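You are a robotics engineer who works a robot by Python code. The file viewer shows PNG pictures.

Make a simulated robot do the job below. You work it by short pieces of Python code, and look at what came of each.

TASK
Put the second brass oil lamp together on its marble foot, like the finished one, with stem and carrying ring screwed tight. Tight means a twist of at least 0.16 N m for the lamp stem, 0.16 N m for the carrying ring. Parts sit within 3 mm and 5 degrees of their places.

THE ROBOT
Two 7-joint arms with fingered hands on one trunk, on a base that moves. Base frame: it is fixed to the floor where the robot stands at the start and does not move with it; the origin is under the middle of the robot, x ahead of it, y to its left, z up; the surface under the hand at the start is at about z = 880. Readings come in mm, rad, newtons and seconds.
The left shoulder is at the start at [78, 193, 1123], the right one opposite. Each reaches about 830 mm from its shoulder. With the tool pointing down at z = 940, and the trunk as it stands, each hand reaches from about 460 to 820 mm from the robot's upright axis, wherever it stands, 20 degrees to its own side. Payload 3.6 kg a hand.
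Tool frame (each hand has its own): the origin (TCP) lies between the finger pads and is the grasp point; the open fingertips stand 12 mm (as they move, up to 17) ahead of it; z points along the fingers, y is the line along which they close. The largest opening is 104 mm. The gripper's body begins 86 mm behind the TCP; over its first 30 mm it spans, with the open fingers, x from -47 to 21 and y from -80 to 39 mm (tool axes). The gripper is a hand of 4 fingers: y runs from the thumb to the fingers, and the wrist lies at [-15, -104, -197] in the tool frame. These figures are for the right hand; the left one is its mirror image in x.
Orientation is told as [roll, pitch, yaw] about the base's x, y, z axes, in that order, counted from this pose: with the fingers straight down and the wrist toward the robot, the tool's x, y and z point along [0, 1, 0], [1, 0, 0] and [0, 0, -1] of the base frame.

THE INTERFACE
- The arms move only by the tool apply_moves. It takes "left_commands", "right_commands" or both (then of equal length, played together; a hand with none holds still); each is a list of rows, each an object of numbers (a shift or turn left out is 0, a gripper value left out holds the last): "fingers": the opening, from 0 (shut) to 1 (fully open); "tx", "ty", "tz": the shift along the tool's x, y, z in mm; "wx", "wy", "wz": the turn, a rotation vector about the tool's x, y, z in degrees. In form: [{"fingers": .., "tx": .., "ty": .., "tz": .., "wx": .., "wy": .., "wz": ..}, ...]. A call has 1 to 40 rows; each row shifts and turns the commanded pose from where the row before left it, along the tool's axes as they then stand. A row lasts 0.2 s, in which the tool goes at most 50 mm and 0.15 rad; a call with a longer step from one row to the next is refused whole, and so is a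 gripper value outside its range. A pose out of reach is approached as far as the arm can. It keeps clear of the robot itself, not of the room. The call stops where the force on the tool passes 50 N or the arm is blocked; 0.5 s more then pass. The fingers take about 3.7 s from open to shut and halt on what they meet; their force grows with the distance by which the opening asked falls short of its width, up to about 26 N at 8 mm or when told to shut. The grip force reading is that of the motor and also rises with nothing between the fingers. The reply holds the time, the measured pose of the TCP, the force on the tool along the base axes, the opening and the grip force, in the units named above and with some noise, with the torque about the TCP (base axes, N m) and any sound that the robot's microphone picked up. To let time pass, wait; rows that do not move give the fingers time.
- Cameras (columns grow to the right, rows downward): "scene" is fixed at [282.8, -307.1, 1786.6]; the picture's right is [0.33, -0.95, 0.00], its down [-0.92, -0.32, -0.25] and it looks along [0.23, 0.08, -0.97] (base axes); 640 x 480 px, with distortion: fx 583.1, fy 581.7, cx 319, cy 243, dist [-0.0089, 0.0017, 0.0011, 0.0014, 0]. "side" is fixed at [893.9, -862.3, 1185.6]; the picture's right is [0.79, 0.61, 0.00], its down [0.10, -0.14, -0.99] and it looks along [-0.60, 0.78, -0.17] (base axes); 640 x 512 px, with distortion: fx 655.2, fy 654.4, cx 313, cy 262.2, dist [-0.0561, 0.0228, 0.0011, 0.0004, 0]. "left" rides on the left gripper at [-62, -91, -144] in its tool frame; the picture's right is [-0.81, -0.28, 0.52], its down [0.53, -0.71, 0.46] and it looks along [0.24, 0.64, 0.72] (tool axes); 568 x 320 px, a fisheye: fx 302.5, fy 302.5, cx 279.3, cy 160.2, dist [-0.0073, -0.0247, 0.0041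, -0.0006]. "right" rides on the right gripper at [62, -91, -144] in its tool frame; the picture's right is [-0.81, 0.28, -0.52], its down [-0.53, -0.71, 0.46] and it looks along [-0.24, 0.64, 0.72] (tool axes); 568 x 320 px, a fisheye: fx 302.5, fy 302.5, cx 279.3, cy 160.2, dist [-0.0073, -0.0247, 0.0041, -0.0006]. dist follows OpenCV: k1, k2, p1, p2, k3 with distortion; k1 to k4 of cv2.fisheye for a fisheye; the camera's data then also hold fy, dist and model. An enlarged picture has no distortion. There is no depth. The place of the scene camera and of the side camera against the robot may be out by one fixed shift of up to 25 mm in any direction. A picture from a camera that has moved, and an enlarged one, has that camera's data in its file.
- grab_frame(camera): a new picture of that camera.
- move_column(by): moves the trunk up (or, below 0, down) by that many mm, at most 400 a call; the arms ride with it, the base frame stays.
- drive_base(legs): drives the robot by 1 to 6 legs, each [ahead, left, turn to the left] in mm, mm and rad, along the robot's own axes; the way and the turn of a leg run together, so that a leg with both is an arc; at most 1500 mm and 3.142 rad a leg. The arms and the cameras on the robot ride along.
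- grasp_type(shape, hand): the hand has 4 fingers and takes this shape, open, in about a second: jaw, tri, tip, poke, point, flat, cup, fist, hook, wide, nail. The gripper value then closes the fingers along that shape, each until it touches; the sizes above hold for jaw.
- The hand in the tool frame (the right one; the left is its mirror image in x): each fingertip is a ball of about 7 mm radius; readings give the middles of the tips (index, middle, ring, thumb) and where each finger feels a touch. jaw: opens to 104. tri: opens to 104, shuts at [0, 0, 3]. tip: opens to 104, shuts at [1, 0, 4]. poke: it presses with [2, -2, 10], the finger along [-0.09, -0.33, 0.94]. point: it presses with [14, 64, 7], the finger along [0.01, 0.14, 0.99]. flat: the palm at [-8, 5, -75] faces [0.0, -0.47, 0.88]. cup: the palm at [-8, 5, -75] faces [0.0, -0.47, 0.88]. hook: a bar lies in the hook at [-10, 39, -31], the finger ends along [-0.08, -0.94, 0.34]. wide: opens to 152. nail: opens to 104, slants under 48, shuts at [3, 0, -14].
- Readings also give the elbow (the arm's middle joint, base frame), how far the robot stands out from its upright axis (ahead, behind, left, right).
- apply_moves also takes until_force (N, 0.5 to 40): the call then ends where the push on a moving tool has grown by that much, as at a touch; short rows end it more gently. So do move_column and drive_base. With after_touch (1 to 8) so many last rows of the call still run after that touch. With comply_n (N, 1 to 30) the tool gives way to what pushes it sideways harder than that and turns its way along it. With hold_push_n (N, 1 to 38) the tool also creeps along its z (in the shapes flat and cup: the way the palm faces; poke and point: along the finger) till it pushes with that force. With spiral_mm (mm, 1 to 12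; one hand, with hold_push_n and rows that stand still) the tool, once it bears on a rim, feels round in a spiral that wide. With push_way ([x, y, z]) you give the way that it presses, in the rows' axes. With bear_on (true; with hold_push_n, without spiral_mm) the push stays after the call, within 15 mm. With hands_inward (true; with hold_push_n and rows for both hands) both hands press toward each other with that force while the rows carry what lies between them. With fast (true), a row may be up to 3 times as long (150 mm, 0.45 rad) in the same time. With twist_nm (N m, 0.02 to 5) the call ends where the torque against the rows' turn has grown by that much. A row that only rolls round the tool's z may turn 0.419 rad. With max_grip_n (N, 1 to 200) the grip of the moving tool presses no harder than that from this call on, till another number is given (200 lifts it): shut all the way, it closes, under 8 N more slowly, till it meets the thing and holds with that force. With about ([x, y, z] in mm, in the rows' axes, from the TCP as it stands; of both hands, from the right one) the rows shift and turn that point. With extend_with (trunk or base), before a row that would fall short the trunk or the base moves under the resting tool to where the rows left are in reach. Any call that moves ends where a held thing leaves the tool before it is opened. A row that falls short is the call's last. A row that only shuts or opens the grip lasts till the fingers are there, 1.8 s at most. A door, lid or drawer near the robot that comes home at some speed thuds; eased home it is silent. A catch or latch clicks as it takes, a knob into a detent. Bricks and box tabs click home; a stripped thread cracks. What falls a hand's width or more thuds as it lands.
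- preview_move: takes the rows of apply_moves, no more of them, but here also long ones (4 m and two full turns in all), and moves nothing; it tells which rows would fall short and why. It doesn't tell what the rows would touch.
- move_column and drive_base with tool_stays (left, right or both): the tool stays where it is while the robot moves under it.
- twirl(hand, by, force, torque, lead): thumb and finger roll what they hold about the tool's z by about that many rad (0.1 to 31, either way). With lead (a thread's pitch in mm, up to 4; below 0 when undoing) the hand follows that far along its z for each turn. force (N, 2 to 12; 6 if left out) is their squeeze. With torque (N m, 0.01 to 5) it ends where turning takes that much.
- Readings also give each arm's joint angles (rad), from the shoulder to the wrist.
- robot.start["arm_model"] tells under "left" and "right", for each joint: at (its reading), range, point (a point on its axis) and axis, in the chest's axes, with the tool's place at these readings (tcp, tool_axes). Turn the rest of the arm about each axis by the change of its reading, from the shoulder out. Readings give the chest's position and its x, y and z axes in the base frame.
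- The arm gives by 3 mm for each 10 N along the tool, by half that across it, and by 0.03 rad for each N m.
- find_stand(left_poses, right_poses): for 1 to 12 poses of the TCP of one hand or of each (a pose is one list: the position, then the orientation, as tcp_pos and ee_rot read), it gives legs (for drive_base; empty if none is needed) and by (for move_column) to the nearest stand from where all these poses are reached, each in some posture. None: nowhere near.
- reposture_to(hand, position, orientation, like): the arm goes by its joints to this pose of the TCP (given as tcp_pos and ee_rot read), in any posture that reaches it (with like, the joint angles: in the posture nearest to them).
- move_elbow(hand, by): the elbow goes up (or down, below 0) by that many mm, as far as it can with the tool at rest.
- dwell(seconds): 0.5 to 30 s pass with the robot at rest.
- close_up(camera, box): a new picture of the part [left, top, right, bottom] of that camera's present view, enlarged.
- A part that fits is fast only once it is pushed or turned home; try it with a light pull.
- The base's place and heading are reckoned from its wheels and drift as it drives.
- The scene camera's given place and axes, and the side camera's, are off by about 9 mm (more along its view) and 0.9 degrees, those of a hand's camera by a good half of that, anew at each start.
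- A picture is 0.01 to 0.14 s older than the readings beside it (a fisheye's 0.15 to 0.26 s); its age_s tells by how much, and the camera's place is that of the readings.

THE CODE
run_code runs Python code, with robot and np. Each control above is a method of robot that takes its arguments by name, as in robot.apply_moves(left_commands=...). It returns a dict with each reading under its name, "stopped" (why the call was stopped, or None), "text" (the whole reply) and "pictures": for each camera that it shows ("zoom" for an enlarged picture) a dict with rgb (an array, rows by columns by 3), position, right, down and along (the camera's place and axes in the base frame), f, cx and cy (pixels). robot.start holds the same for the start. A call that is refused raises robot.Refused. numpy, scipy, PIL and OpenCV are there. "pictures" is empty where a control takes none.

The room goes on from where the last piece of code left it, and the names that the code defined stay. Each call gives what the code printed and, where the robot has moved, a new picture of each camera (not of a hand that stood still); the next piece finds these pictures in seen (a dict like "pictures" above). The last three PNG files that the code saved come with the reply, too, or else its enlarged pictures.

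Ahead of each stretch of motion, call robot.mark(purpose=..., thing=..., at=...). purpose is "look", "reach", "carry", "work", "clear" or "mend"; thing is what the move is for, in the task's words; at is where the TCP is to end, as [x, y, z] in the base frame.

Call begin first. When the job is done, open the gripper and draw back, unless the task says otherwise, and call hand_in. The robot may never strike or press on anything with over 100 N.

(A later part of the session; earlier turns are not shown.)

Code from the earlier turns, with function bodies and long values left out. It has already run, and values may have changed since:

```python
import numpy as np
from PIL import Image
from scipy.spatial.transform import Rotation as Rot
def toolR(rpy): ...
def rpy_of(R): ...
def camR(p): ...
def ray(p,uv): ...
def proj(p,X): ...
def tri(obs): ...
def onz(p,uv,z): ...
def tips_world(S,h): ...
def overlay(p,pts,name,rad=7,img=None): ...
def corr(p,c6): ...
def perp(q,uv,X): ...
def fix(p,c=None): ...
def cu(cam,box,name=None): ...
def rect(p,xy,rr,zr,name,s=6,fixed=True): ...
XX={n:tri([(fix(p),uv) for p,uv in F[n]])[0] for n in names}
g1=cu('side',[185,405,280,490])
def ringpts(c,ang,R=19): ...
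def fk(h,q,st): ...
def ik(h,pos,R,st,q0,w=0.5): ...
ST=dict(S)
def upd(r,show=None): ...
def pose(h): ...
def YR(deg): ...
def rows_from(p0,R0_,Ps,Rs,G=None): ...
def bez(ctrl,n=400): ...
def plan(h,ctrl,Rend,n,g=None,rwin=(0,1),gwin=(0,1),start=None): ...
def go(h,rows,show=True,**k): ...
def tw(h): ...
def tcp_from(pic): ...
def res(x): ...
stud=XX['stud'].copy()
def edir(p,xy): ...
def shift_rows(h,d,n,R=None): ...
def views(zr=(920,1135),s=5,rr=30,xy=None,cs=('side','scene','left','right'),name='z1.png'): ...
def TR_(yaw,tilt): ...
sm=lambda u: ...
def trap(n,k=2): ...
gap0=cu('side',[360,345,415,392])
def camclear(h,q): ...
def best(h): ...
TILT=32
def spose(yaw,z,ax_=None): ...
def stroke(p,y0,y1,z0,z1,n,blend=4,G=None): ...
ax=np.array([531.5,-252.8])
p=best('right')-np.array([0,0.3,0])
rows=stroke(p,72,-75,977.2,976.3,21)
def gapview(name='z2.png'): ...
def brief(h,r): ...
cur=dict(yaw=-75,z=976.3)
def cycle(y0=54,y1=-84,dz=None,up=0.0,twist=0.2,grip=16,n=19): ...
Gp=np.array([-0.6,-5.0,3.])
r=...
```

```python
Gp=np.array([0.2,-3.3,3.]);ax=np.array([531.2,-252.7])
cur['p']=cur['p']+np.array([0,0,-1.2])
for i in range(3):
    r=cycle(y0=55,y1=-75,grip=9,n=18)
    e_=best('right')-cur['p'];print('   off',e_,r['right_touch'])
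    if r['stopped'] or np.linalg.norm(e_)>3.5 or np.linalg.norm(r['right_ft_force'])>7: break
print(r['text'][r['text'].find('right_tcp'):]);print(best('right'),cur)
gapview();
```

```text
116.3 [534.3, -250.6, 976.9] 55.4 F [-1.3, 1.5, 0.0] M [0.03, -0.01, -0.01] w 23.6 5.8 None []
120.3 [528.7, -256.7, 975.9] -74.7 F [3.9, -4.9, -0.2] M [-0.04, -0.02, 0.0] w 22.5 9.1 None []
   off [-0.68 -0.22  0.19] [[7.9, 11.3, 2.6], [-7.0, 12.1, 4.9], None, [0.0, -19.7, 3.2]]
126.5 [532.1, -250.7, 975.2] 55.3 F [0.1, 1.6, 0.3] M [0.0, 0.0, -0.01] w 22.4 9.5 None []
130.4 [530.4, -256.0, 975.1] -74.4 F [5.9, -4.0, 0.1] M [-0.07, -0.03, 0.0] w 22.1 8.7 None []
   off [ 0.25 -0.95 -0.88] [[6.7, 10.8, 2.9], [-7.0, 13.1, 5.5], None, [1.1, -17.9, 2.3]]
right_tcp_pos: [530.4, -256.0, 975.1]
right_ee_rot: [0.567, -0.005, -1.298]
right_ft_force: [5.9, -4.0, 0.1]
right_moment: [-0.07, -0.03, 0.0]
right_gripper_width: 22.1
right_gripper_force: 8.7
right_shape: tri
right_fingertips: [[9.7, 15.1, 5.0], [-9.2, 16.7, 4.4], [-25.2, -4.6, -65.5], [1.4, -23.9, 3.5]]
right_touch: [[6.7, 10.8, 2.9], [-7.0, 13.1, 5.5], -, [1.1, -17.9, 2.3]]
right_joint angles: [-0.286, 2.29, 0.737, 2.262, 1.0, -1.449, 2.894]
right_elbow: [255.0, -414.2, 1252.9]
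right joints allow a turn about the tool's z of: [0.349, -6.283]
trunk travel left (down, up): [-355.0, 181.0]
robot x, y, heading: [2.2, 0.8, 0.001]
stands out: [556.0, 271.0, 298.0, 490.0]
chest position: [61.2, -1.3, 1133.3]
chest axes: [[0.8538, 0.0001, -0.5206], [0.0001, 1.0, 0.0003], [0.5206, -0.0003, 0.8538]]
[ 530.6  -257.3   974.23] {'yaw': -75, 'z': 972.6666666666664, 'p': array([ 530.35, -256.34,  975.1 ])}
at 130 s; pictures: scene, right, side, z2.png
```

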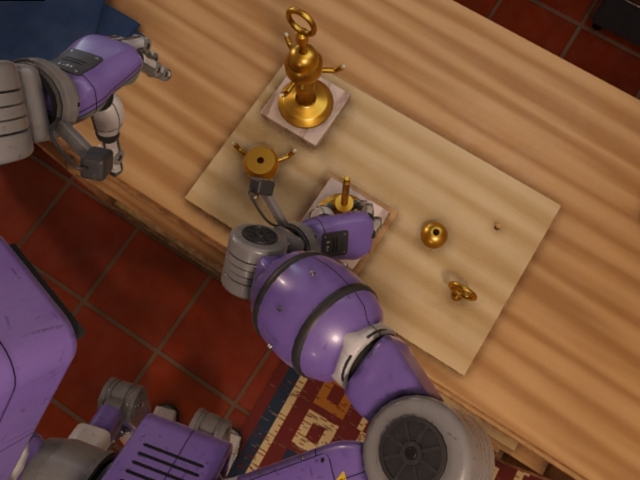

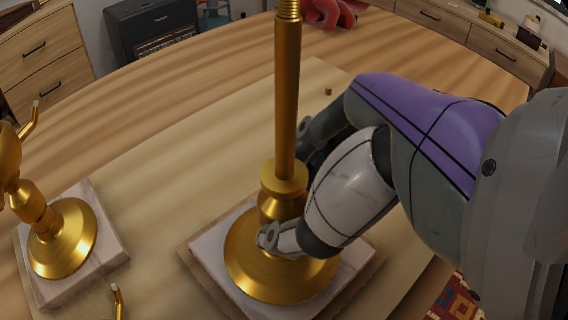

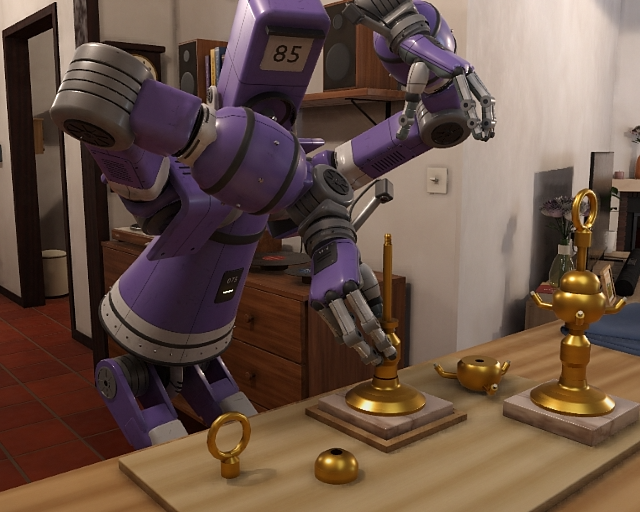

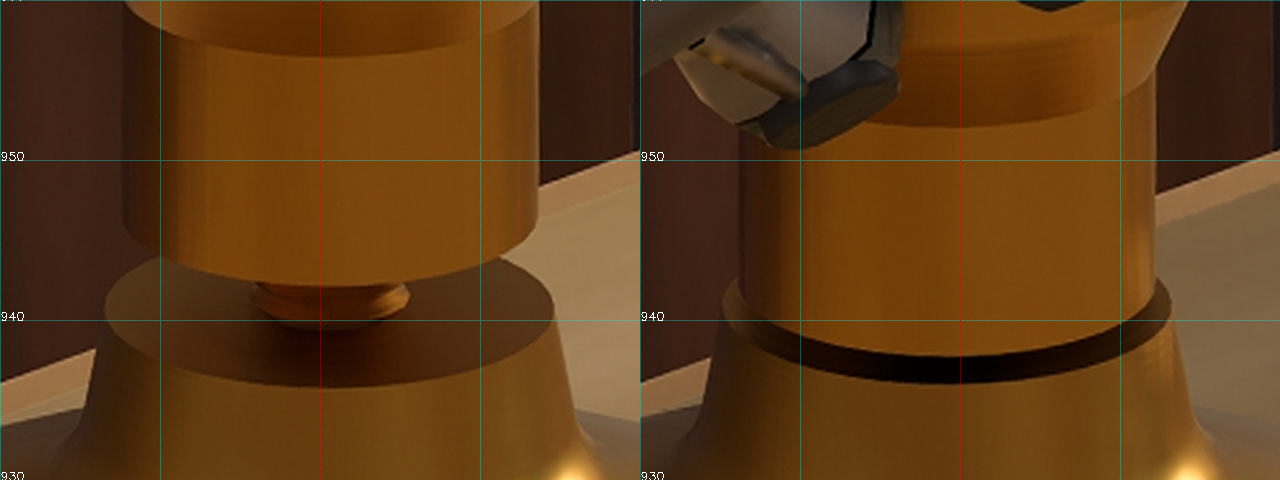

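```python
def spose(yaw,z,ax_=None):
    R=TR_(yaw,TILT);a_=ax+np.array([1.2,-0.8])*(55-yaw)/130;return np.array([*a_,z])-R@Gp,R
for i in range(2):
    r=cycle(y0=55,y1=-70,grip=12,n=18,twist=0.15)
    e_=best('right')-cur['p'];print('   off',e_,r['right_touch'])
    if r['stopped'] or np.linalg.norm(e_)>3.5 or np.linalg.norm(r['right_ft_force'])>8: break
print(r['text'][r['text'].find('right_tcp'):]);print(best('right'),cur)
gapview();
ff=cu('side',[548,365,600,405]);rect(ff,(XX['P']+XX['Q']+XX['R'])/3,20,(930,960),'z3.png',16);
```

```text
137.7 [532.5, -249.9, 974.5] 55.5 F [-0.6, 1.3, 0.1] M [0.01, -0.01, 0.01] w 22.0 11.8 None []
141.8 [531.5, -256.5, 974.5] -69.4 F [5.9, -0.5, 0.2] M [-0.05, 0.01, 0.03] w 22.5 12.5 None []
   off [-0.01  0.33 -0.47] [[7.0, 10.3, 3.2], [-7.9, 12.4, 4.0], None, [0.3, -18.4, 2.2]]
147.9 [532.9, -249.7, 973.6] 55.6 F [-2.4, 0.4, 0.6] M [0.02, -0.01, 0.05] w 24.2 8.1 None []
151.9 [532.8, -257.4, 972.8] -69.4 F [3.0, -2.8, 0.0] M [-0.06, 0.04, 0.01] w 23.5 11.3 None []
   off [ 0.35  0.   -1.18] [[7.3, 10.6, 3.1], [-6.8, 12.6, 5.2], None, [-0.5, -18.6, 2.9]]
right_tcp_pos: [532.8, -257.4, 972.8]
right_ee_rot: [0.563, -0.003, -1.212]
right_ft_force: [3.0, -2.8, 0.0]
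right_moment: [-0.06, 0.04, 0.01]
right_gripper_width: 23.5
right_gripper_force: 11.3
right_shape: tri
right_fingertips: [[8.7, 14.1, 4.2], [-7.9, 17.0, 4.4], [-25.3, -5.3, -66.0], [0.0, -24.3, 2.9]]
right_touch: [[7.3, 10.6, 3.1], [-6.8, 12.6, 5.2], -, [-0.5, -18.6, 2.9]]
right_joint angles: [-0.312, 2.218, 0.757, 2.274, 0.935, -1.412, 2.793]
right_elbow: [245.3, -432.4, 1244.1]
right joints allow a turn about the tool's z of: [0.524, -6.283]
trunk travel left (down, up): [-356.0, 180.0]
robot x, y, heading: [2.2, 0.8, 0.001]
stands out: [557.0, 271.0, 299.0, 504.0]
chest position: [60.9, 0.1, 1134.6]
chest axes: [[0.8553, 0.0, -0.5182], [0.0001, 1.0, 0.0002], [0.5182, -0.0002, 0.8553]]
[ 532.18 -257.17  972.89] {'yaw': -70, 'z': 971.6249999999997, 'p': array([ 531.83, -257.17,  974.06])}
at 152 s; pictures: scene, right, side, z2.png, z3.png
```

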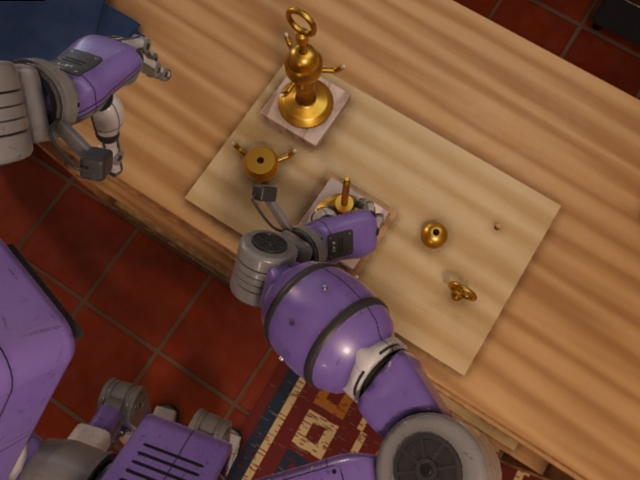

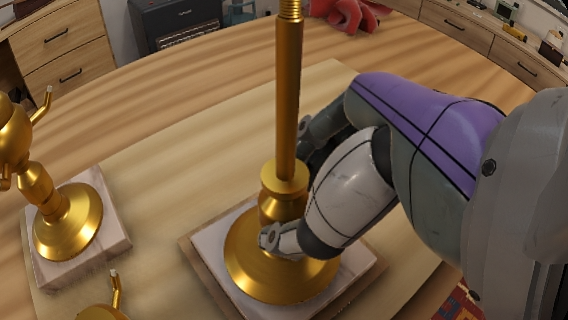

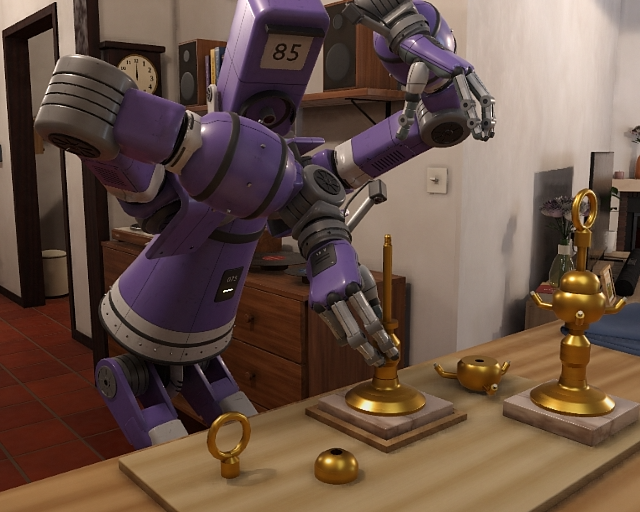

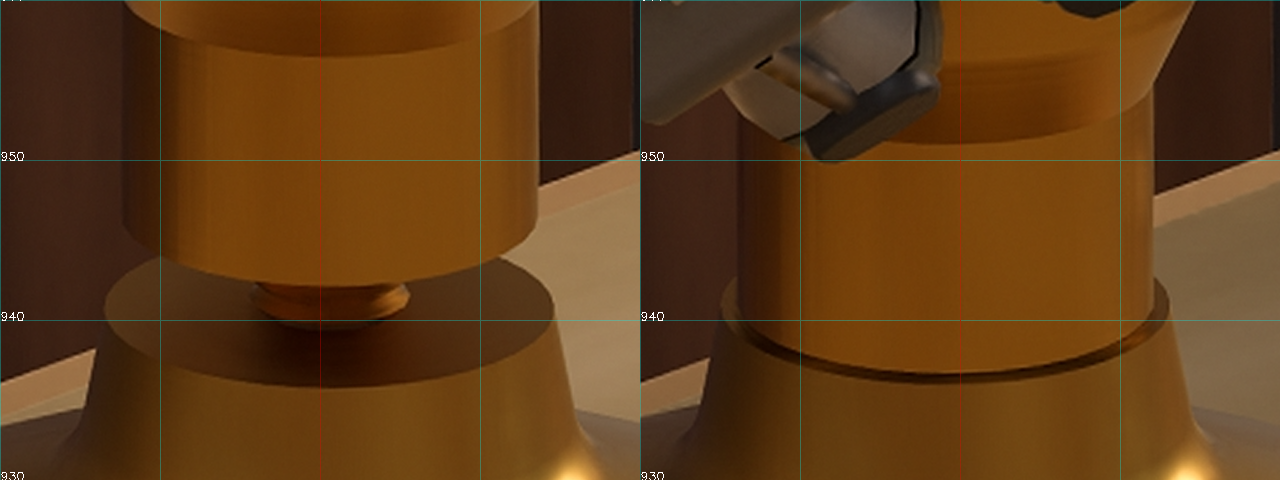

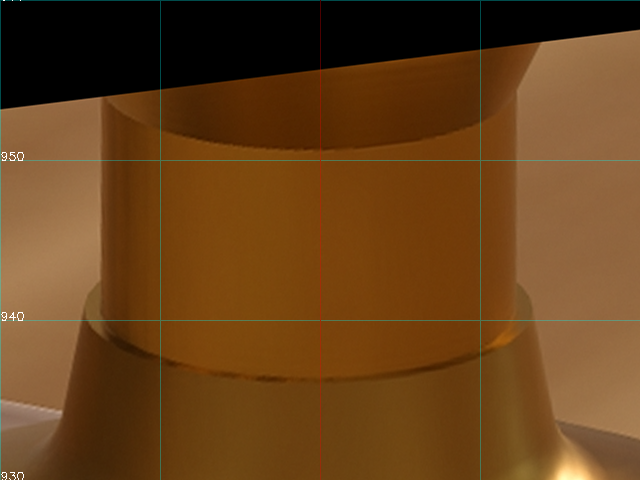

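```python
z=cur['z']+1.0;y0=55
rows=[dict(fingers=0.5)]+stroke(cur['p'],cur['yaw'],y0,cur['z'],z,11)+[dict(fingers=0.0)]
r=go('right',rows,False,fast=True,max_grip_n=22);brief('right',r)
cur.update(yaw=y0,z=z,p=spose(y0,z)[0])
def turnrows(steps):
    ys=cur['yaw']-np.cumsum(steps);PR=[spose(y,cur['z']-1.5*(cur['yaw']-y)/360) for y in ys]
    return rows_from(cur['p'],TR_(cur['yaw'],TILT),[a for a,b in PR],[b for a,b in PR])
r=go('right',turnrows([3,6,8,8,8,7,6,5,3,2]+[1.3]*30),twist_nm=0.2)
gapview();
```

```text
157.9 [531.3, -249.4, 974.3] 55.4 F [-1.6, 0.7, 0.3] M [0.02, 0.01, 0.02] w 21.0 21.7 None []
time_s: 167.6
right_tcp_pos: [535.1, -253.4, 975.8]
right_ee_rot: [0.572, -0.009, -0.598]
right_ft_force: [2.5, -0.2, -1.0]
right_moment: [-0.07, -0.05, 0.14]
right_gripper_width: 18.5
right_gripper_force: 21.9
right_shape: tri
right_fingertips: [[8.4, 11.9, 5.7], [-9.0, 16.4, 3.7], [-25.5, -4.3, -66.6], [-1.0, -23.6, 1.0]]
right_touch: [[6.3, 9.1, 3.0], [-8.1, 12.1, 4.8], -, [-2.1, -18.7, 2.0]]
right_joint angles: [-0.168, 1.895, 0.62, 2.225, 0.894, -0.862, 2.028]
right_elbow: [170.9, -482.0, 1196.8]
right joints allow a turn about the tool's z of: [2.443, -0.873]
chest position: [61.6, -0.3, 1135.0]
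chest axes: [[0.8557, -0.0001, -0.5175], [0.0002, 1.0, 0.0001], [0.5175, -0.0002, 0.8557]]
stopped in row 38 (right hand): the torque grew by the amount asked; the commanded pose is now the measured one
at 168 s; pictures: scene, right, side, z2.png
```

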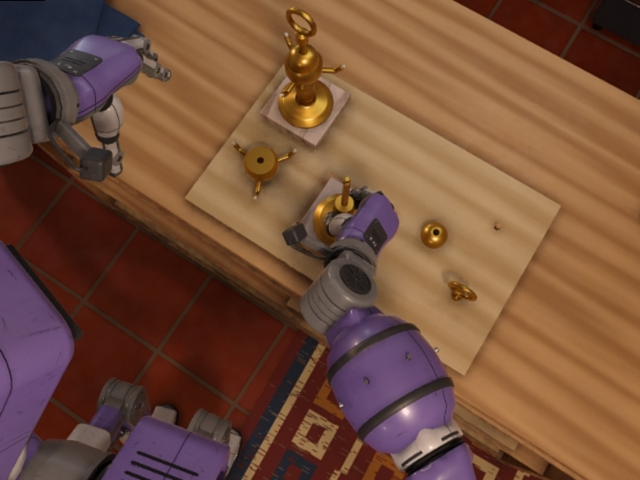

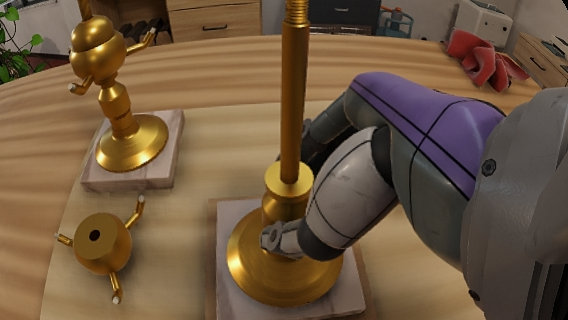

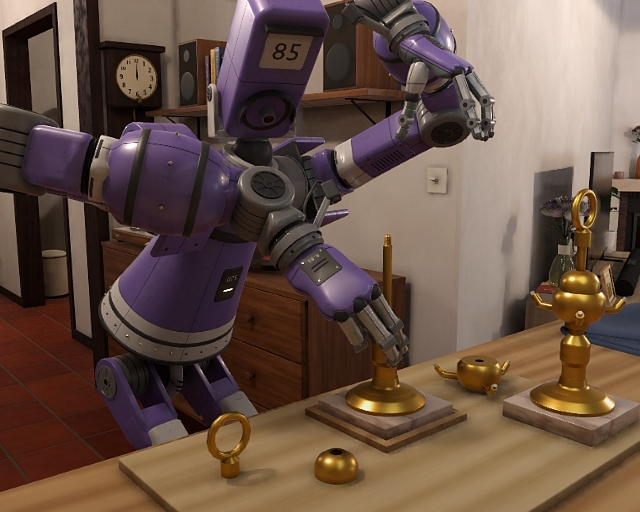

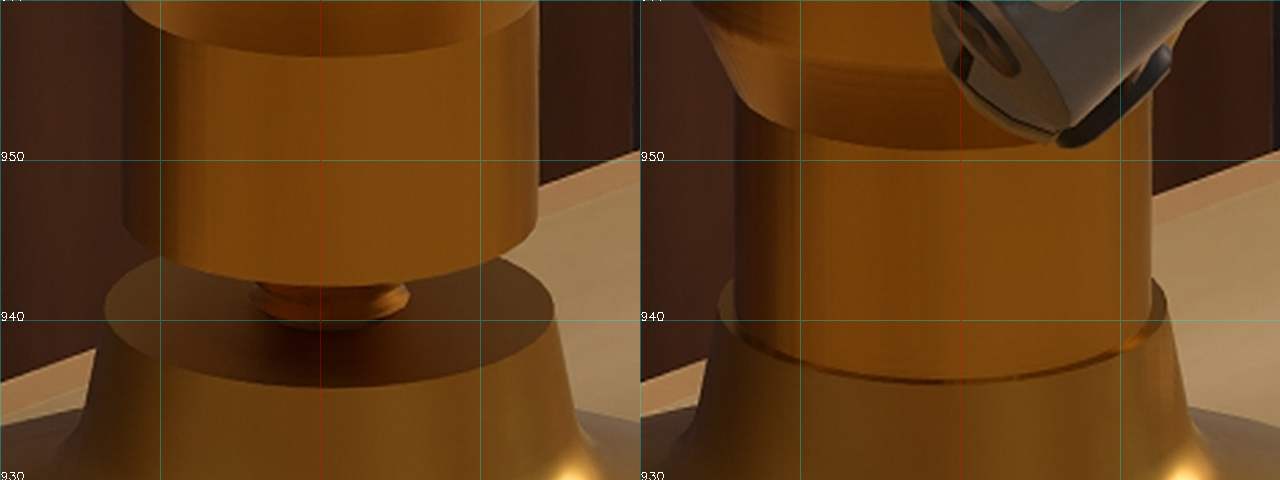

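```python
def about_rows(h,steps,G,dz=0):
    p,R=pose(h);c=p+R@G;Ps=[];Rs=[]
    for a_ in np.cumsum(steps):
        Q=Rot.from_euler('z',-a_,degrees=True).as_matrix();Ps.append(c+Q@(p-c)-np.array([0,0,dz*a_/360]));Rs.append(Q@R)
    return rows_from(p,R,Ps,Rs)
r=go('right',about_rows('right',[1.5]*6,Gp)+[{},{}],twist_nm=0.18)
```

```text
time_s: 171.0
right_tcp_pos: [535.4, -253.3, 975.8]
right_ee_rot: [0.574, -0.013, -0.759]
right_ft_force: [5.6, 2.0, 0.2]
right_mean force: [5.5, 1.1, 0.04]
right_moment: [-0.06, -0.02, 0.26]
right_gripper_width: 18.5
right_gripper_force: 21.3
right_shape: tri
right_fingertips: [[8.1, 12.2, 3.8], [-9.1, 17.0, 4.0], [-25.5, -4.3, -66.6], [-0.9, -22.5, 2.1]]
right_touch: [[5.6, 9.7, 2.9], [-7.7, 11.9, 4.6], -, [-1.0, -19.2, 2.2]]
right_joint angles: [-0.208, 1.958, 0.653, 2.274, 0.813, -1.018, 2.274]
right_elbow: [189.1, -473.0, 1207.8]
right joints allow a turn about the tool's z of: [2.269, -6.283]
chest position: [62.0, -0.0, 1135.0]
chest axes: [[0.8555, 0.0, -0.5178], [0.0, 1.0, -0.0001], [0.5178, 0.0001, 0.8555]]
at 171 s; pictures: scene, right, side
```

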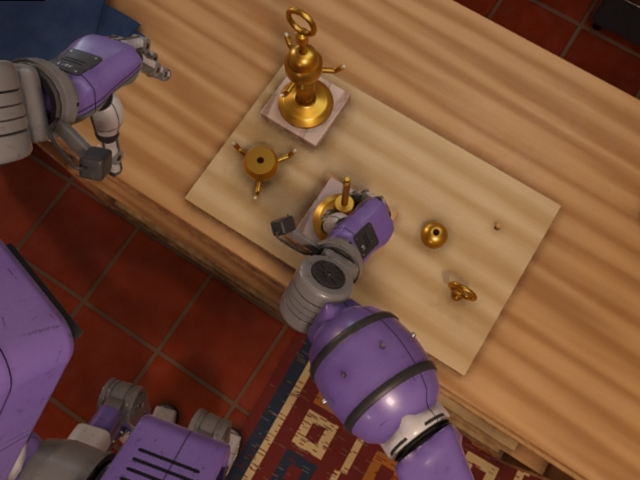

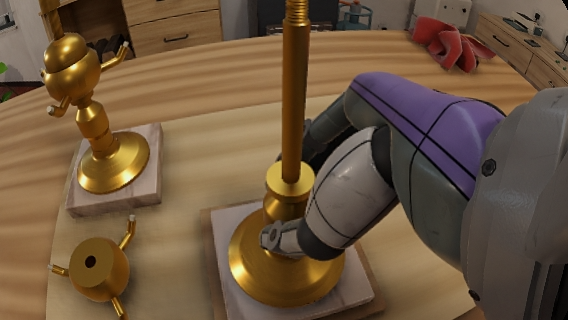

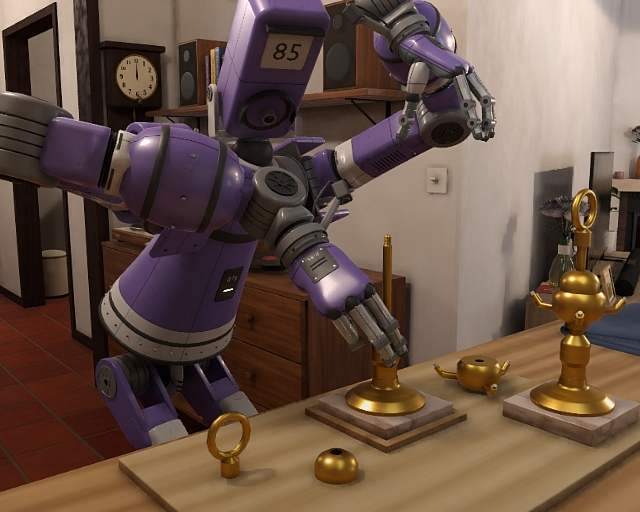

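```python
p,R=pose('left');print(p,ST['left_ee_rot'],ST['left_joint angles'])
pts=[p+R@np.array([-np.sin(np.radians(t))*71,-3,3-np.cos(np.radians(t))*71]) for t in (0,20)]
a=cu('side',[370,10,510,150]);c=cu('scene',[40,20,200,190])
Image.fromarray(np.hstack([overlay(fix(a),pts,None,4)[:480],overlay(fix(c),pts,None,4)])).save('z1.png')
def TLf(yaw,tilt): return YR(yaw)@Rot.from_euler('y',-tilt,degrees=True).as_matrix()
for tilt in (0,18):
  for yg in (-12.5,-84.5):
    q=np.array(ST['left_joint angles'])
    for nm,pos,yaw in [('mid',[540,-70,1050],yg/2),('bowl',[579,-98.5,920],yg),('up',[560,-130,1100],yg-10),('over',[530,-252,1140],yg-25),('down',[530,-252,1034],yg-25)]:
        q,e1,e2_=ik('left',np.array(pos,float),TLf(yaw,tilt),ST,q);pt=fk('left',q,ST)[2]
        print(tilt,yaw,nm,q,round(e1,1),round(e2_,3),pt[3].round(),pt[5].round(),camclear('left',q))
```

```text
[ 479.3  -28.5 1218.1] [0.001, 0.0, -0.001] [2.517, 0.201, -1.073, 1.583, 1.312, -2.009, 1.265]
0 -6.25 mid [ 2.21  0.2  -1.29  1.67  1.06 -1.69  1.25] 0.0 0.0 [ 388.  228. 1162.] [ 438.  -44. 1247.] (73, 256)
0 -12.5 bowl [ 2.    0.16 -1.45  1.52  0.87 -1.39  1.16] 0.0 0.0 [ 390.  213. 1093.] [ 480.  -61. 1117.] (64, 266)
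0 -22.5 up [ 2.29  0.04 -1.23  1.35  1.15 -1.55  0.87] 0.0 0.0 [ 386.  179. 1188.] [ 469.  -76. 1297.] (82, 242)
0 -37.5 over [ 2.41 -0.33 -1.15  0.87  1.24 -1.44  0.56] 0.0 0.0 [ 349.   65. 1220.] [ 456. -177. 1337.] (90, 224)
0 -37.5 down [ 2.2  -0.24 -1.29  1.13  1.11 -1.34  0.71] 0.0 0.0 [ 374.   91. 1157.] [ 456. -177. 1231.] (83, 241)
0 -42.25 mid [ 2.1   0.31 -1.15  1.65  1.23 -1.44  0.55] 0.0 0.0 [ 385.  261. 1131.] [ 473.   11. 1247.] (90, 225)
0 -84.5 bowl [ 1.84  0.13 -1.09  1.13  1.48 -1.3  -0.6 ] 0.0 0.0 [ 384.  206. 1054.] [ 584.    7. 1117.] (83, 151)
0 -94.5 up [ 2.21 -0.09 -0.96  0.79  1.66 -1.59 -0.72] 0.0 0.0 [ 385.  142. 1172.] [ 583.  -27. 1297.] (66, 128)
0 -109.5 over [ 2.52 -0.4  -1.57  0.34  2.42 -1.48 -1.05] 29.8 0.073 [ 333.   44. 1233.] [ 545. -130. 1325.] (61, 123)
0 -109.5 down [ 2.33 -0.4  -1.57  0.41  2.29 -1.38 -1.1 ] 13.5 0.034 [ 349.   44. 1182.] [ 563. -145. 1228.] (67, 129)
18 -6.25 mid [ 2.06  0.35 -1.15  1.8   1.05 -1.52  1.34] 0.0 0.0 [ 382.  274. 1119.] [ 444.   16. 1233.] (61, 268)
18 -12.5 bowl [ 1.85  0.3  -1.29  1.61  0.89 -1.21  1.17] 0.0 0.0 [ 377.  258. 1052.] [ 493.   -2. 1103.] (55, 272)
18 -22.5 up [ 2.15  0.16 -1.09  1.43  1.22 -1.42  0.93] 0.0 0.0 [ 391.  215. 1150.] [ 492.  -21. 1283.] (76, 252)
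18 -37.5 over [ 2.29 -0.23 -1.04  0.95  1.32 -1.36  0.62] 0.0 0.0 [ 370.   97. 1190.] [ 493. -129. 1323.] (87, 233)
18 -37.5 down [ 2.07 -0.14 -1.16  1.17  1.2  -1.24  0.72] 0.0 0.0 [ 384.  122. 1121.] [ 493. -129. 1217.] (81, 245)
18 -42.25 mid [ 1.95  0.33 -0.98  1.56  1.38 -1.4   0.5 ] 0.0 0.0 [ 381.  271. 1091.] [ 513.   56. 1233.] (91, 222)
18 -84.5 bowl [ 1.91 -0.1  -0.91  0.55  1.57 -1.53 -0.8 ] 0.0 0.0 [ 384.  138. 1079.] [ 644.   13. 1103.] (66, 128)
18 -94.5 up [ 2.32 -0.3  -0.8   0.19  1.64 -1.78 -0.87] 16.6 0.039 [ 361.   82. 1205.] [ 621.  -21. 1279.] (48, 114)
18 -109.5 over [ 2.47 -0.4  -1.57  0.29  2.52 -1.63 -0.92] 64.2 0.153 [ 338.   44. 1221.] [ 563. -118. 1304.] (55, 119)
18 -109.5 down [ 2.29 -0.4  -1.57  0.35  2.39 -1.53 -0.99] 48.8 0.12 [ 351.   44. 1172.] [ 578. -130. 1212.] (59, 122)
at 171 s; pictures: z1.png
```

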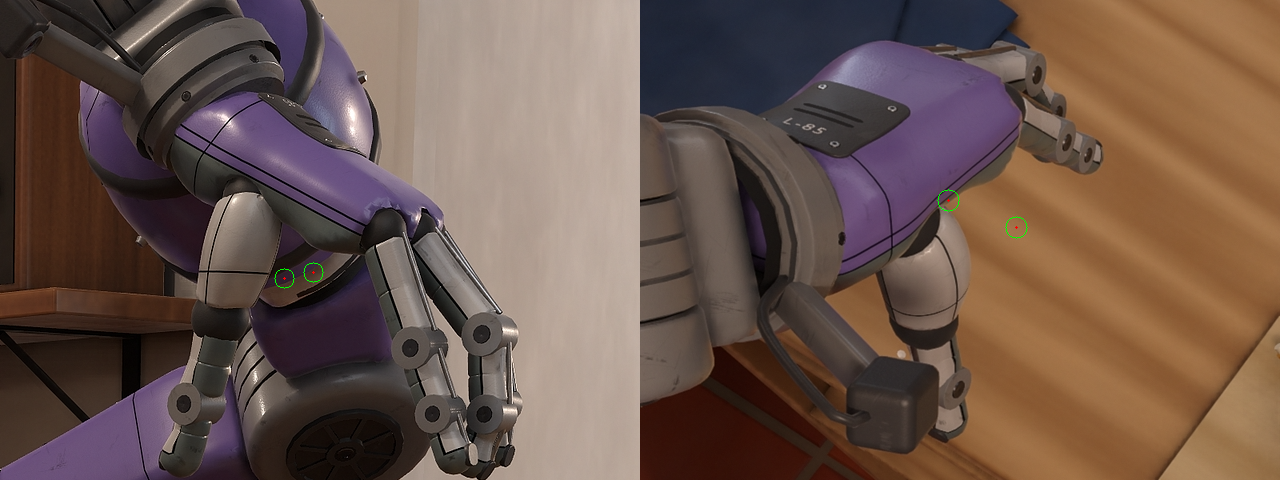

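```python
bowl=XX['bowl'].copy();dome=XX['dome'].copy()
robot.mark(purpose='clear',thing='lamp stem',at=[490.,-305.,990.])
r=go('right',[dict(fingers=0.6)],False);brief('right',r)
RL=YR(-12.5);tl=np.array([*bowl[:2],920.5])-RL@np.array([0,-1.5,0])
robot.mark(purpose='reach',thing='oil bowl of the lamp',at=[float(v) for v in tl])
upd(robot.grasp_type(shape='tri',hand='left'))
n=22
pl=best('left');pr=best('right')
rl,Pl,_=plan('left',[[540,-84,1080],[556,-93,985],[tl[0],tl[1],952],tl],RL,n,g=(1,0.74),rwin=(0,0.6),gwin=(0,0.4),start=(pl,pose('left')[1]))
RR_=YR(10);tr=np.array([*dome[:2],922.])-RR_@np.array([0,-1.5,0])
rr,Pr,Rr=plan('right',[[478,-312,992],[520,-385,1000],[tr[0],tr[1],975],tr],RR_,n,g=(0.6,0.62),rwin=(0.25,0.8),start=(pr,pose('right')[1]))
print(np.hstack([Pl,Pr]).round())
print(np.array([R_.T@(np.array([530,-252.5,1000])-p_) for p_,R_ in zip(Pr,Rr)]).round())
print(robot.preview_move(left_commands=rl,right_commands=rr)['text'])
```

```text
173.2 [534.9, -253.4, 975.9] -43.5 F [1.1, 0.41, 0.19] M [0.01, -0.02, 0.0] w 61.4 0.0 None []
[[ 479.  -29. 1216.  534. -255.  976.]
 [ 481.  -31. 1212.  531. -258.  977.]
 [ 484.  -34. 1204.  526. -263.  978.]
 [ 489.  -38. 1194.  521. -269.  980.]
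 [ 494.  -43. 1181.  514. -278.  982.]
 [ 500.  -49. 1167.  507. -288.  984.]
 [ 507.  -55. 1151.  500. -300.  987.]
 [ 514.  -61. 1133.  495. -314.  990.]
 [ 522.  -67. 1114.  493. -329.  993.]
 [ 529.  -74. 1095.  497. -345.  996.]
 [ 536.  -80. 1075.  506. -359.  997.]
 [ 543.  -85. 1054.  516. -372.  997.]
 [ 548.  -88. 1033.  528. -384.  994.]
 [ 552.  -90. 1013.  541. -390.  988.]
 [ 557.  -93.  993.  552. -393.  979.]
 [ 564.  -95.  976.  558. -395.  966.]
 [ 572.  -97.  962.  561. -396.  954.]
 [ 577.  -98.  949.  563. -396.  943.]
 [ 580.  -99.  937.  564. -396.  934.]
 [ 580.  -99.  928.  564. -396.  928.]
 [ 581.  -99.  922.  564. -396.  923.]
 [ 581.  -99.  920.  564. -396.  922.]]
[[ 13.  -4. -21.]
 [ 16.  -4. -18.]
 [ 20.  -4. -13.]
 [ 27.  -4.  -7.]
 [ 34.  -5.   1.]
 [ 43.  -7.   9.]
 [ 54.  -9.  18.]
 [ 66.  -9.  25.]
 [ 79. -10.  31.]
 [ 92. -12.  33.]
 [104. -14.  31.]
 [117. -14.  26.]
 [129. -13.  17.]
 [138. -13.   4.]
 [143. -12. -13.]
 [146.  -9. -30.]
 [147.  -7. -45.]
 [147.  -7. -57.]
 [147.  -8. -66.]
 [148.  -8. -72.]
 [148.  -8. -77.]
 [148.  -8. -78.]]
every row is in reach
left fingertips at the last pose, as now bent (base frame): [[637.0, -119.0, 918.0], [641.0, -103.0, 917.0], [580.0, -73.0, 972.0], [524.0, -86.0, 919.0]]
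right fingertips at the last pose, as now bent (base frame): [[598.0, -382.0, 917.0], [601.0, -400.0, 917.0], [560.0, -423.0, 976.0], [522.0, -404.0, 918.0]]
at 174 s; pictures: scene, right, side
```

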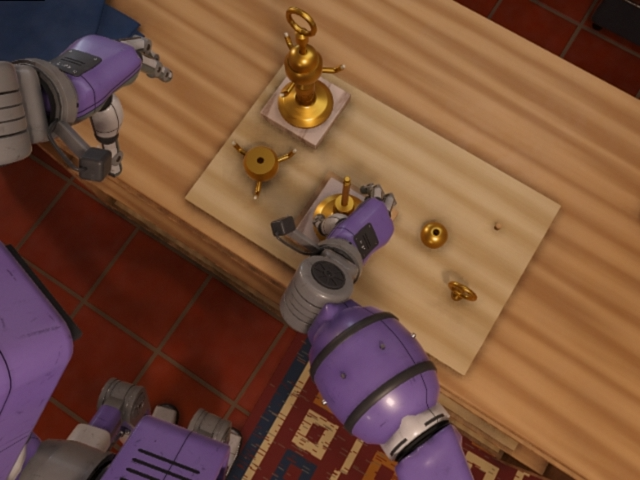

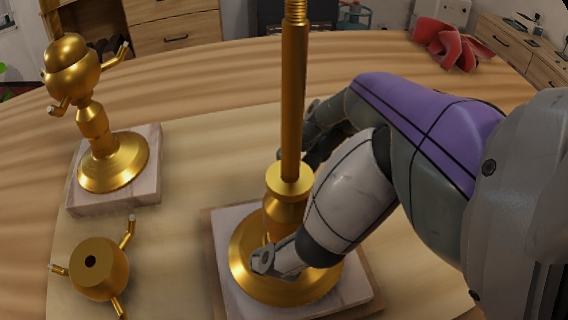

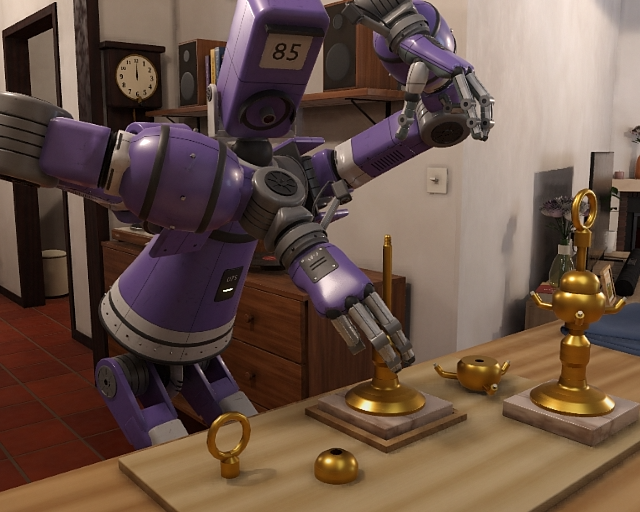

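```python
tr[2]=908
rr,Pr,Rr=plan('right',[[478,-312,992],[520,-385,1000],[tr[0],tr[1],975],tr],RR_,n,g=(0.6,0.62),rwin=(0.25,0.8),start=(pr,pose('right')[1]))
r=upd(robot.apply_moves(left_commands=rl,right_commands=rr),'both')
print(best('left'),tl,best('right'),tr)
a=cu('side',[420,300,540,410],'z1.png');l=cu('left',[215,120,385,310],'z2.png')
V=views((1060,1115),10,20,name='z3.png')
```

```text
time_s: 178.9
left_tcp_pos: [582.6, -99.0, 922.2]
left_ee_rot: [-0.001, 0.001, -0.215]
left_ft_force: [0.8, 0.1, -0.1]
left_moment: [0.0, -0.01, 0.01]
left_gripper_width: 77.1
left_gripper_force: 0.1
left_shape: tri
left_fingertips: [[-8.8, 44.3, 4.5], [8.8, 46.0, 4.1], [25.1, -8.2, -54.6], [0.1, -46.2, 3.1]]
left_joint angles: [2.098, 0.155, -1.576, 1.499, 0.96, -1.304, 1.216]
left_elbow: [389.9, 212.8, 1122.0]
right_tcp_pos: [562.2, -396.9, 907.3]
right_ee_rot: [0.002, 0.003, 0.172]
right_ft_force: [-0.3, -0.5, 1.1]
right_moment: [-0.01, -0.03, 0.02]
right_gripper_width: 62.6
right_gripper_force: 0.1
right_shape: tri
right_fingertips: [[9.5, 39.1, 3.9], [-8.9, 38.7, 4.3], [-24.4, -6.9, -54.9], [0.4, -40.1, 3.3]]
right_touch: [-, [-9.6, 55.9, -3.0], -, -]
right_joint angles: [-0.321, 1.936, 0.579, 1.639, 1.688, -0.607, 0.175]
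right_elbow: [190.5, -480.4, 1191.0]
left joints allow a turn about the tool's z of: [1.745, -1.222]
right joints allow a turn about the tool's z of: [2.618, -1.571]
chest position: [60.9, 0.3, 1137.3]
chest axes: [[0.8566, 0.0, -0.516], [0.0, 1.0, -0.0001], [0.516, 0.0001, 0.8566]]
[581.93 -99.27 921.43] [580.67 -98.87 920.5 ] [ 561.83 -397.5   906.57] [ 563.92 -396.33  908.  ]
side [0.86 0.51]
scene [ 0.22 -0.98]
left [-0.92 -0.4 ]
right [ 0.79 -0.62]
at 179 s; pictures: scene, right, left, side, z1.png, z2.png, z3.png
```

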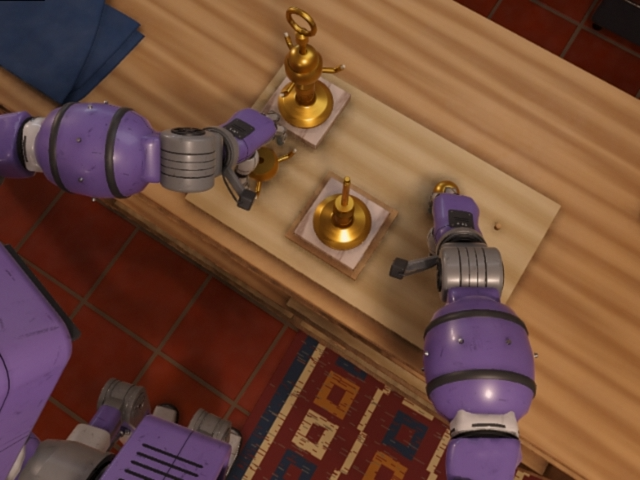

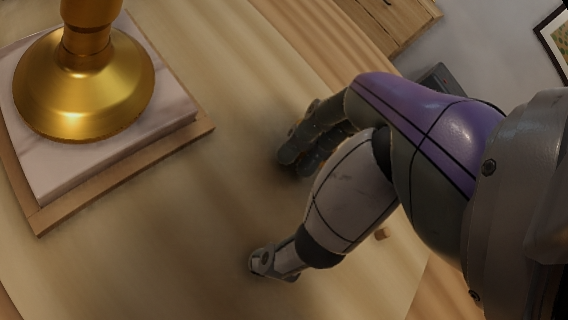

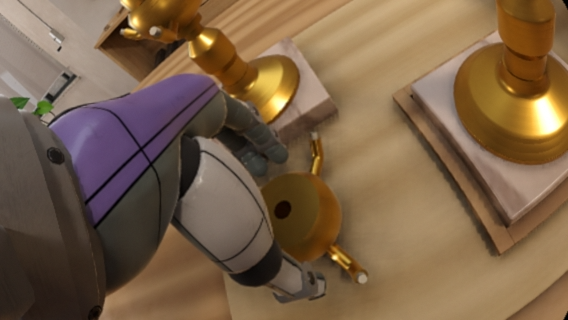

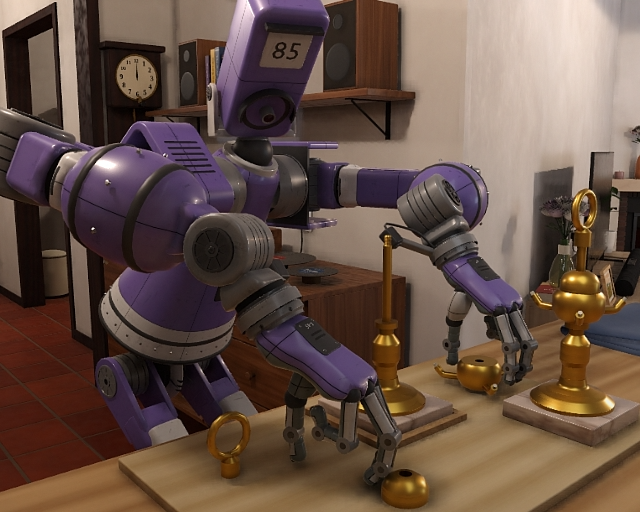

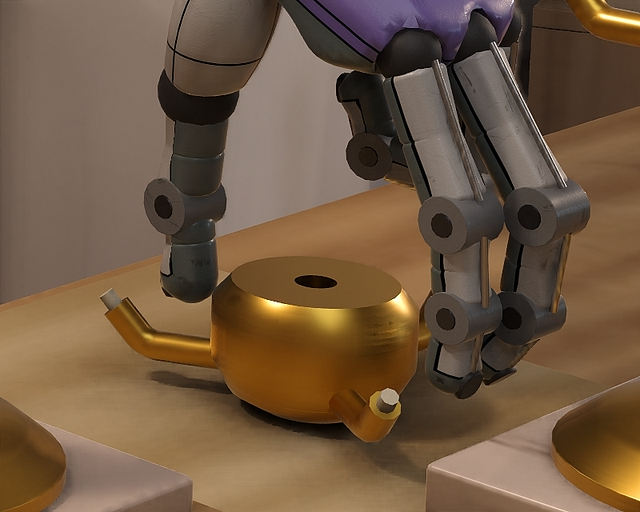

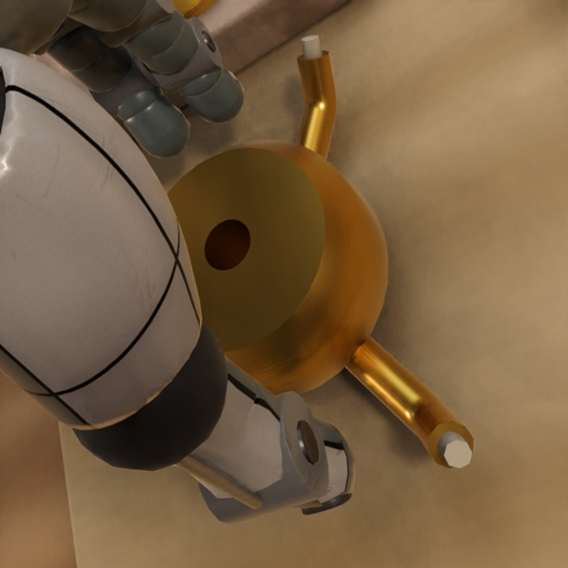

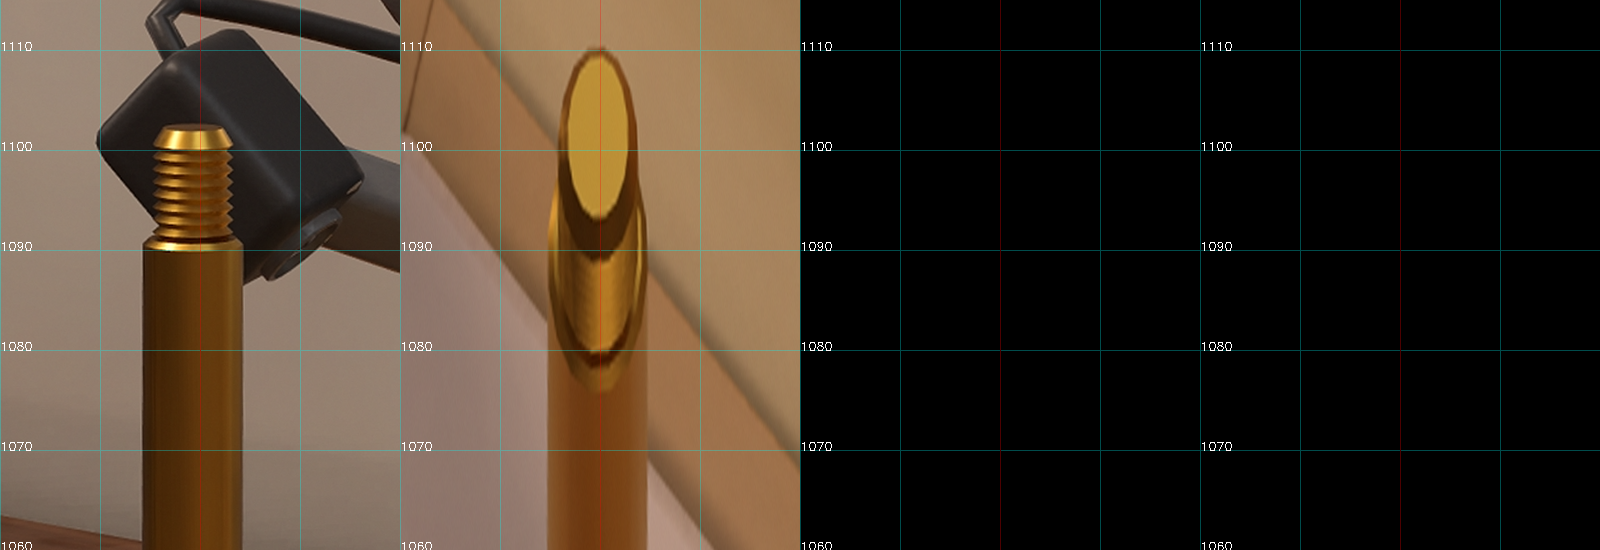

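```python
a=cu('side',[350,425,450,512],'z1.png');c=cu('scene',[420,168,475,210],'z2.png');g=cu('side',[185,405,280,490])
Image.fromarray(np.hstack([g1['rgb'],g['rgb']])).save('z3.png')
q=np.array([-0.208, 1.958, 0.653, 2.274, 0.813, -1.018, 2.274])
for p_,R_,w in zip(Pr,Rr,rr):
    q,e1,e2_=ik('right',p_,R_,ST,q);print(p_.round(),q,round(e1,1),w)
rodtop=tri([(fix(V['side']),proj(fix(V['side']),[stud[0]-0.7*0.86,stud[1]-0.7*0.51,1102.3])),(fix(V['scene']),proj(fix(V['scene']),[stud[0]-0.2*0.22,stud[1]+0.2*0.98,1101.3]))]);print(rodtop)
```

```text
[ 534. -255.  976.] [-0.21  1.96  0.65  2.28  0.81 -1.02  2.27] 0.0 {'tx': -1.114, 'ty': -0.009, 'tz': -1.093, 'wx': 0.0, 'wy': 0.0, 'wz': 0.0, 'fingers': 0.6009}
[ 530. -258.  977.] [-0.2   1.93  0.64  2.28  0.82 -1.02  2.26] 0.0 {'tx': -3.201, 'ty': 0.014, 'tz': -3.143, 'wx': 0.0, 'wy': 0.0, 'wz': 0.0, 'fingers': 0.6018}
[ 526. -263.  978.] [-0.17  1.9   0.64  2.3   0.82 -1.03  2.22] 0.0 {'tx': -5.077, 'ty': 0.159, 'tz': -4.988, 'wx': 0.0, 'wy': 0.0, 'wz': 0.0, 'fingers': 0.6027}
[ 520. -270.  980.] [-0.15  1.85  0.63  2.31  0.83 -1.04  2.18] 0.0 {'tx': -6.732, 'ty': 0.503, 'tz': -6.625, 'wx': 0.0, 'wy': 0.0, 'wz': 0.0, 'fingers': 0.6036}
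[ 513. -279.  982.] [-0.11  1.79  0.62  2.32  0.85 -1.06  2.12] 0.0 {'tx': -8.151, 'ty': 1.142, 'tz': -8.04, 'wx': 0.0, 'wy': 0.0, 'wz': 0.0, 'fingers': 0.6045}
[ 506. -290.  985.] [-0.08  1.72  0.62  2.33  0.87 -1.08  2.03] 0.0 {'tx': -9.29, 'ty': 2.224, 'tz': -9.195, 'wx': 0.08, 'wy': -0.15, 'wz': -0.258, 'fingers': 0.6055}
[ 499. -303.  988.] [-0.04  1.63  0.63  2.33  0.91 -1.1   1.88] 0.0 {'tx': -10.084, 'ty': 3.931, 'tz': -9.97, 'wx': 0.597, 'wy': -1.123, 'wz': -1.931, 'fingers': 0.6064}
[ 494. -317.  991.] [-0.02  1.56  0.66  2.3   0.98 -1.11  1.68] 0.0 {'tx': -10.579, 'ty': 6.31, 'tz': -9.999, 'wx': 1.09, 'wy': -2.05, 'wz': -3.526, 'fingers': 0.6073}
[ 494. -334.  994.] [-0.    1.52  0.69  2.24  1.06 -1.1   1.46] 0.0 {'tx': -10.313, 'ty': 9.79, 'tz': -8.743, 'wx': 1.475, 'wy': -2.774, 'wz': -4.771, 'fingers': 0.6082}
[ 500. -350.  996.] [ 0.    1.52  0.7   2.16  1.15 -1.06  1.24] 0.0 {'tx': -8.561, 'ty': 13.804, 'tz': -5.782, 'wx': 1.752, 'wy': -3.294, 'wz': -5.665, 'fingers': 0.6091}
[ 509. -365.  997.] [-0.    1.57  0.69  2.06  1.25 -1.01  1.03] 0.0 {'tx': -8.208, 'ty': 15.277, 'tz': -3.211, 'wx': 1.92, 'wy': -3.609, 'wz': -6.208, 'fingers': 0.61}
[ 521. -378.  996.] [-0.02  1.63  0.68  1.95  1.36 -0.96  0.82] 0.0 {'tx': -8.782, 'ty': 15.261, 'tz': -0.457, 'wx': 1.979, 'wy': -3.722, 'wz': -6.401, 'fingers': 0.6109}
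[ 534. -388.  991.] [-0.07  1.72  0.68  1.84  1.47 -0.89  0.62] 0.0 {'tx': -7.554, 'ty': 15.058, 'tz': 3.764, 'wx': 1.93, 'wy': -3.63, 'wz': -6.243, 'fingers': 0.6118}
[ 548. -392.  983.] [-0.14  1.8   0.68  1.76  1.57 -0.84  0.45] 0.0 {'tx': -4.363, 'ty': 13.35, 'tz': 8.851, 'wx': 1.773, 'wy': -3.334, 'wz': -5.735, 'fingers': 0.6127}
[ 556. -394.  969.] [-0.21  1.85  0.68  1.7   1.63 -0.79  0.32] 0.0 {'tx': -3.493, 'ty': 7.344, 'tz': 13.551, 'wx': 1.508, 'wy': -2.835, 'wz': -4.876, 'fingers': 0.6136}
[ 560. -395.  955.] [-0.26  1.88  0.68  1.67  1.66 -0.76  0.22] 0.0 {'tx': -2.234, 'ty': 3.603, 'tz': 14.084, 'wx': 1.134, 'wy': -2.132, 'wz': -3.666, 'fingers': 0.6145}
[ 562. -396.  942.] [-0.3   1.9   0.68  1.65  1.68 -0.73  0.17] 0.0 {'tx': -1.164, 'ty': 1.893, 'tz': 13.071, 'wx': 0.651, 'wy': -1.225, 'wz': -2.106, 'fingers': 0.6155}
[ 563. -396.  931.] [-0.32  1.91  0.67  1.64  1.67 -0.7   0.17] 0.0 {'tx': -0.503, 'ty': 1.006, 'tz': 11.451, 'wx': 0.114, 'wy': -0.215, 'wz': -0.369, 'fingers': 0.6164}
[ 564. -396.  921.] [-0.35  1.91  0.67  1.64  1.67 -0.67  0.17] 0.0 {'tx': -0.213, 'ty': 0.469, 'tz': 9.445, 'wx': 0.0, 'wy': 0.0, 'wz': 0.0, 'fingers': 0.6173}
[ 564. -396.  914.] [-0.36  1.91  0.66  1.64  1.66 -0.65  0.17] 0.0 {'tx': -0.079, 'ty': 0.173, 'tz': 7.116, 'wx': 0.0, 'wy': 0.0, 'wz': 0.0, 'fingers': 0.6182}
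[ 564. -396.  910.] [-0.37  1.92  0.66  1.64  1.66 -0.64  0.18] 0.0 {'tx': -0.018, 'ty': 0.041, 'tz': 4.486, 'wx': 0.0, 'wy': 0.0, 'wz': 0.0, 'fingers': 0.6191}
[ 564. -396.  908.] [-0.38  1.92  0.66  1.64  1.66 -0.64  0.18] 0.0 {'tx': -0.001, 'ty': 0.003, 'tz': 1.56, 'wx': 0.0, 'wy': 0.0, 'wz': 0.0, 'fingers': 0.62}
(array([ 530.64, -253.13, 1102.37]), [0.2, 0.2])
at 179 s; pictures: z1.png, z2.png, z3.png
```

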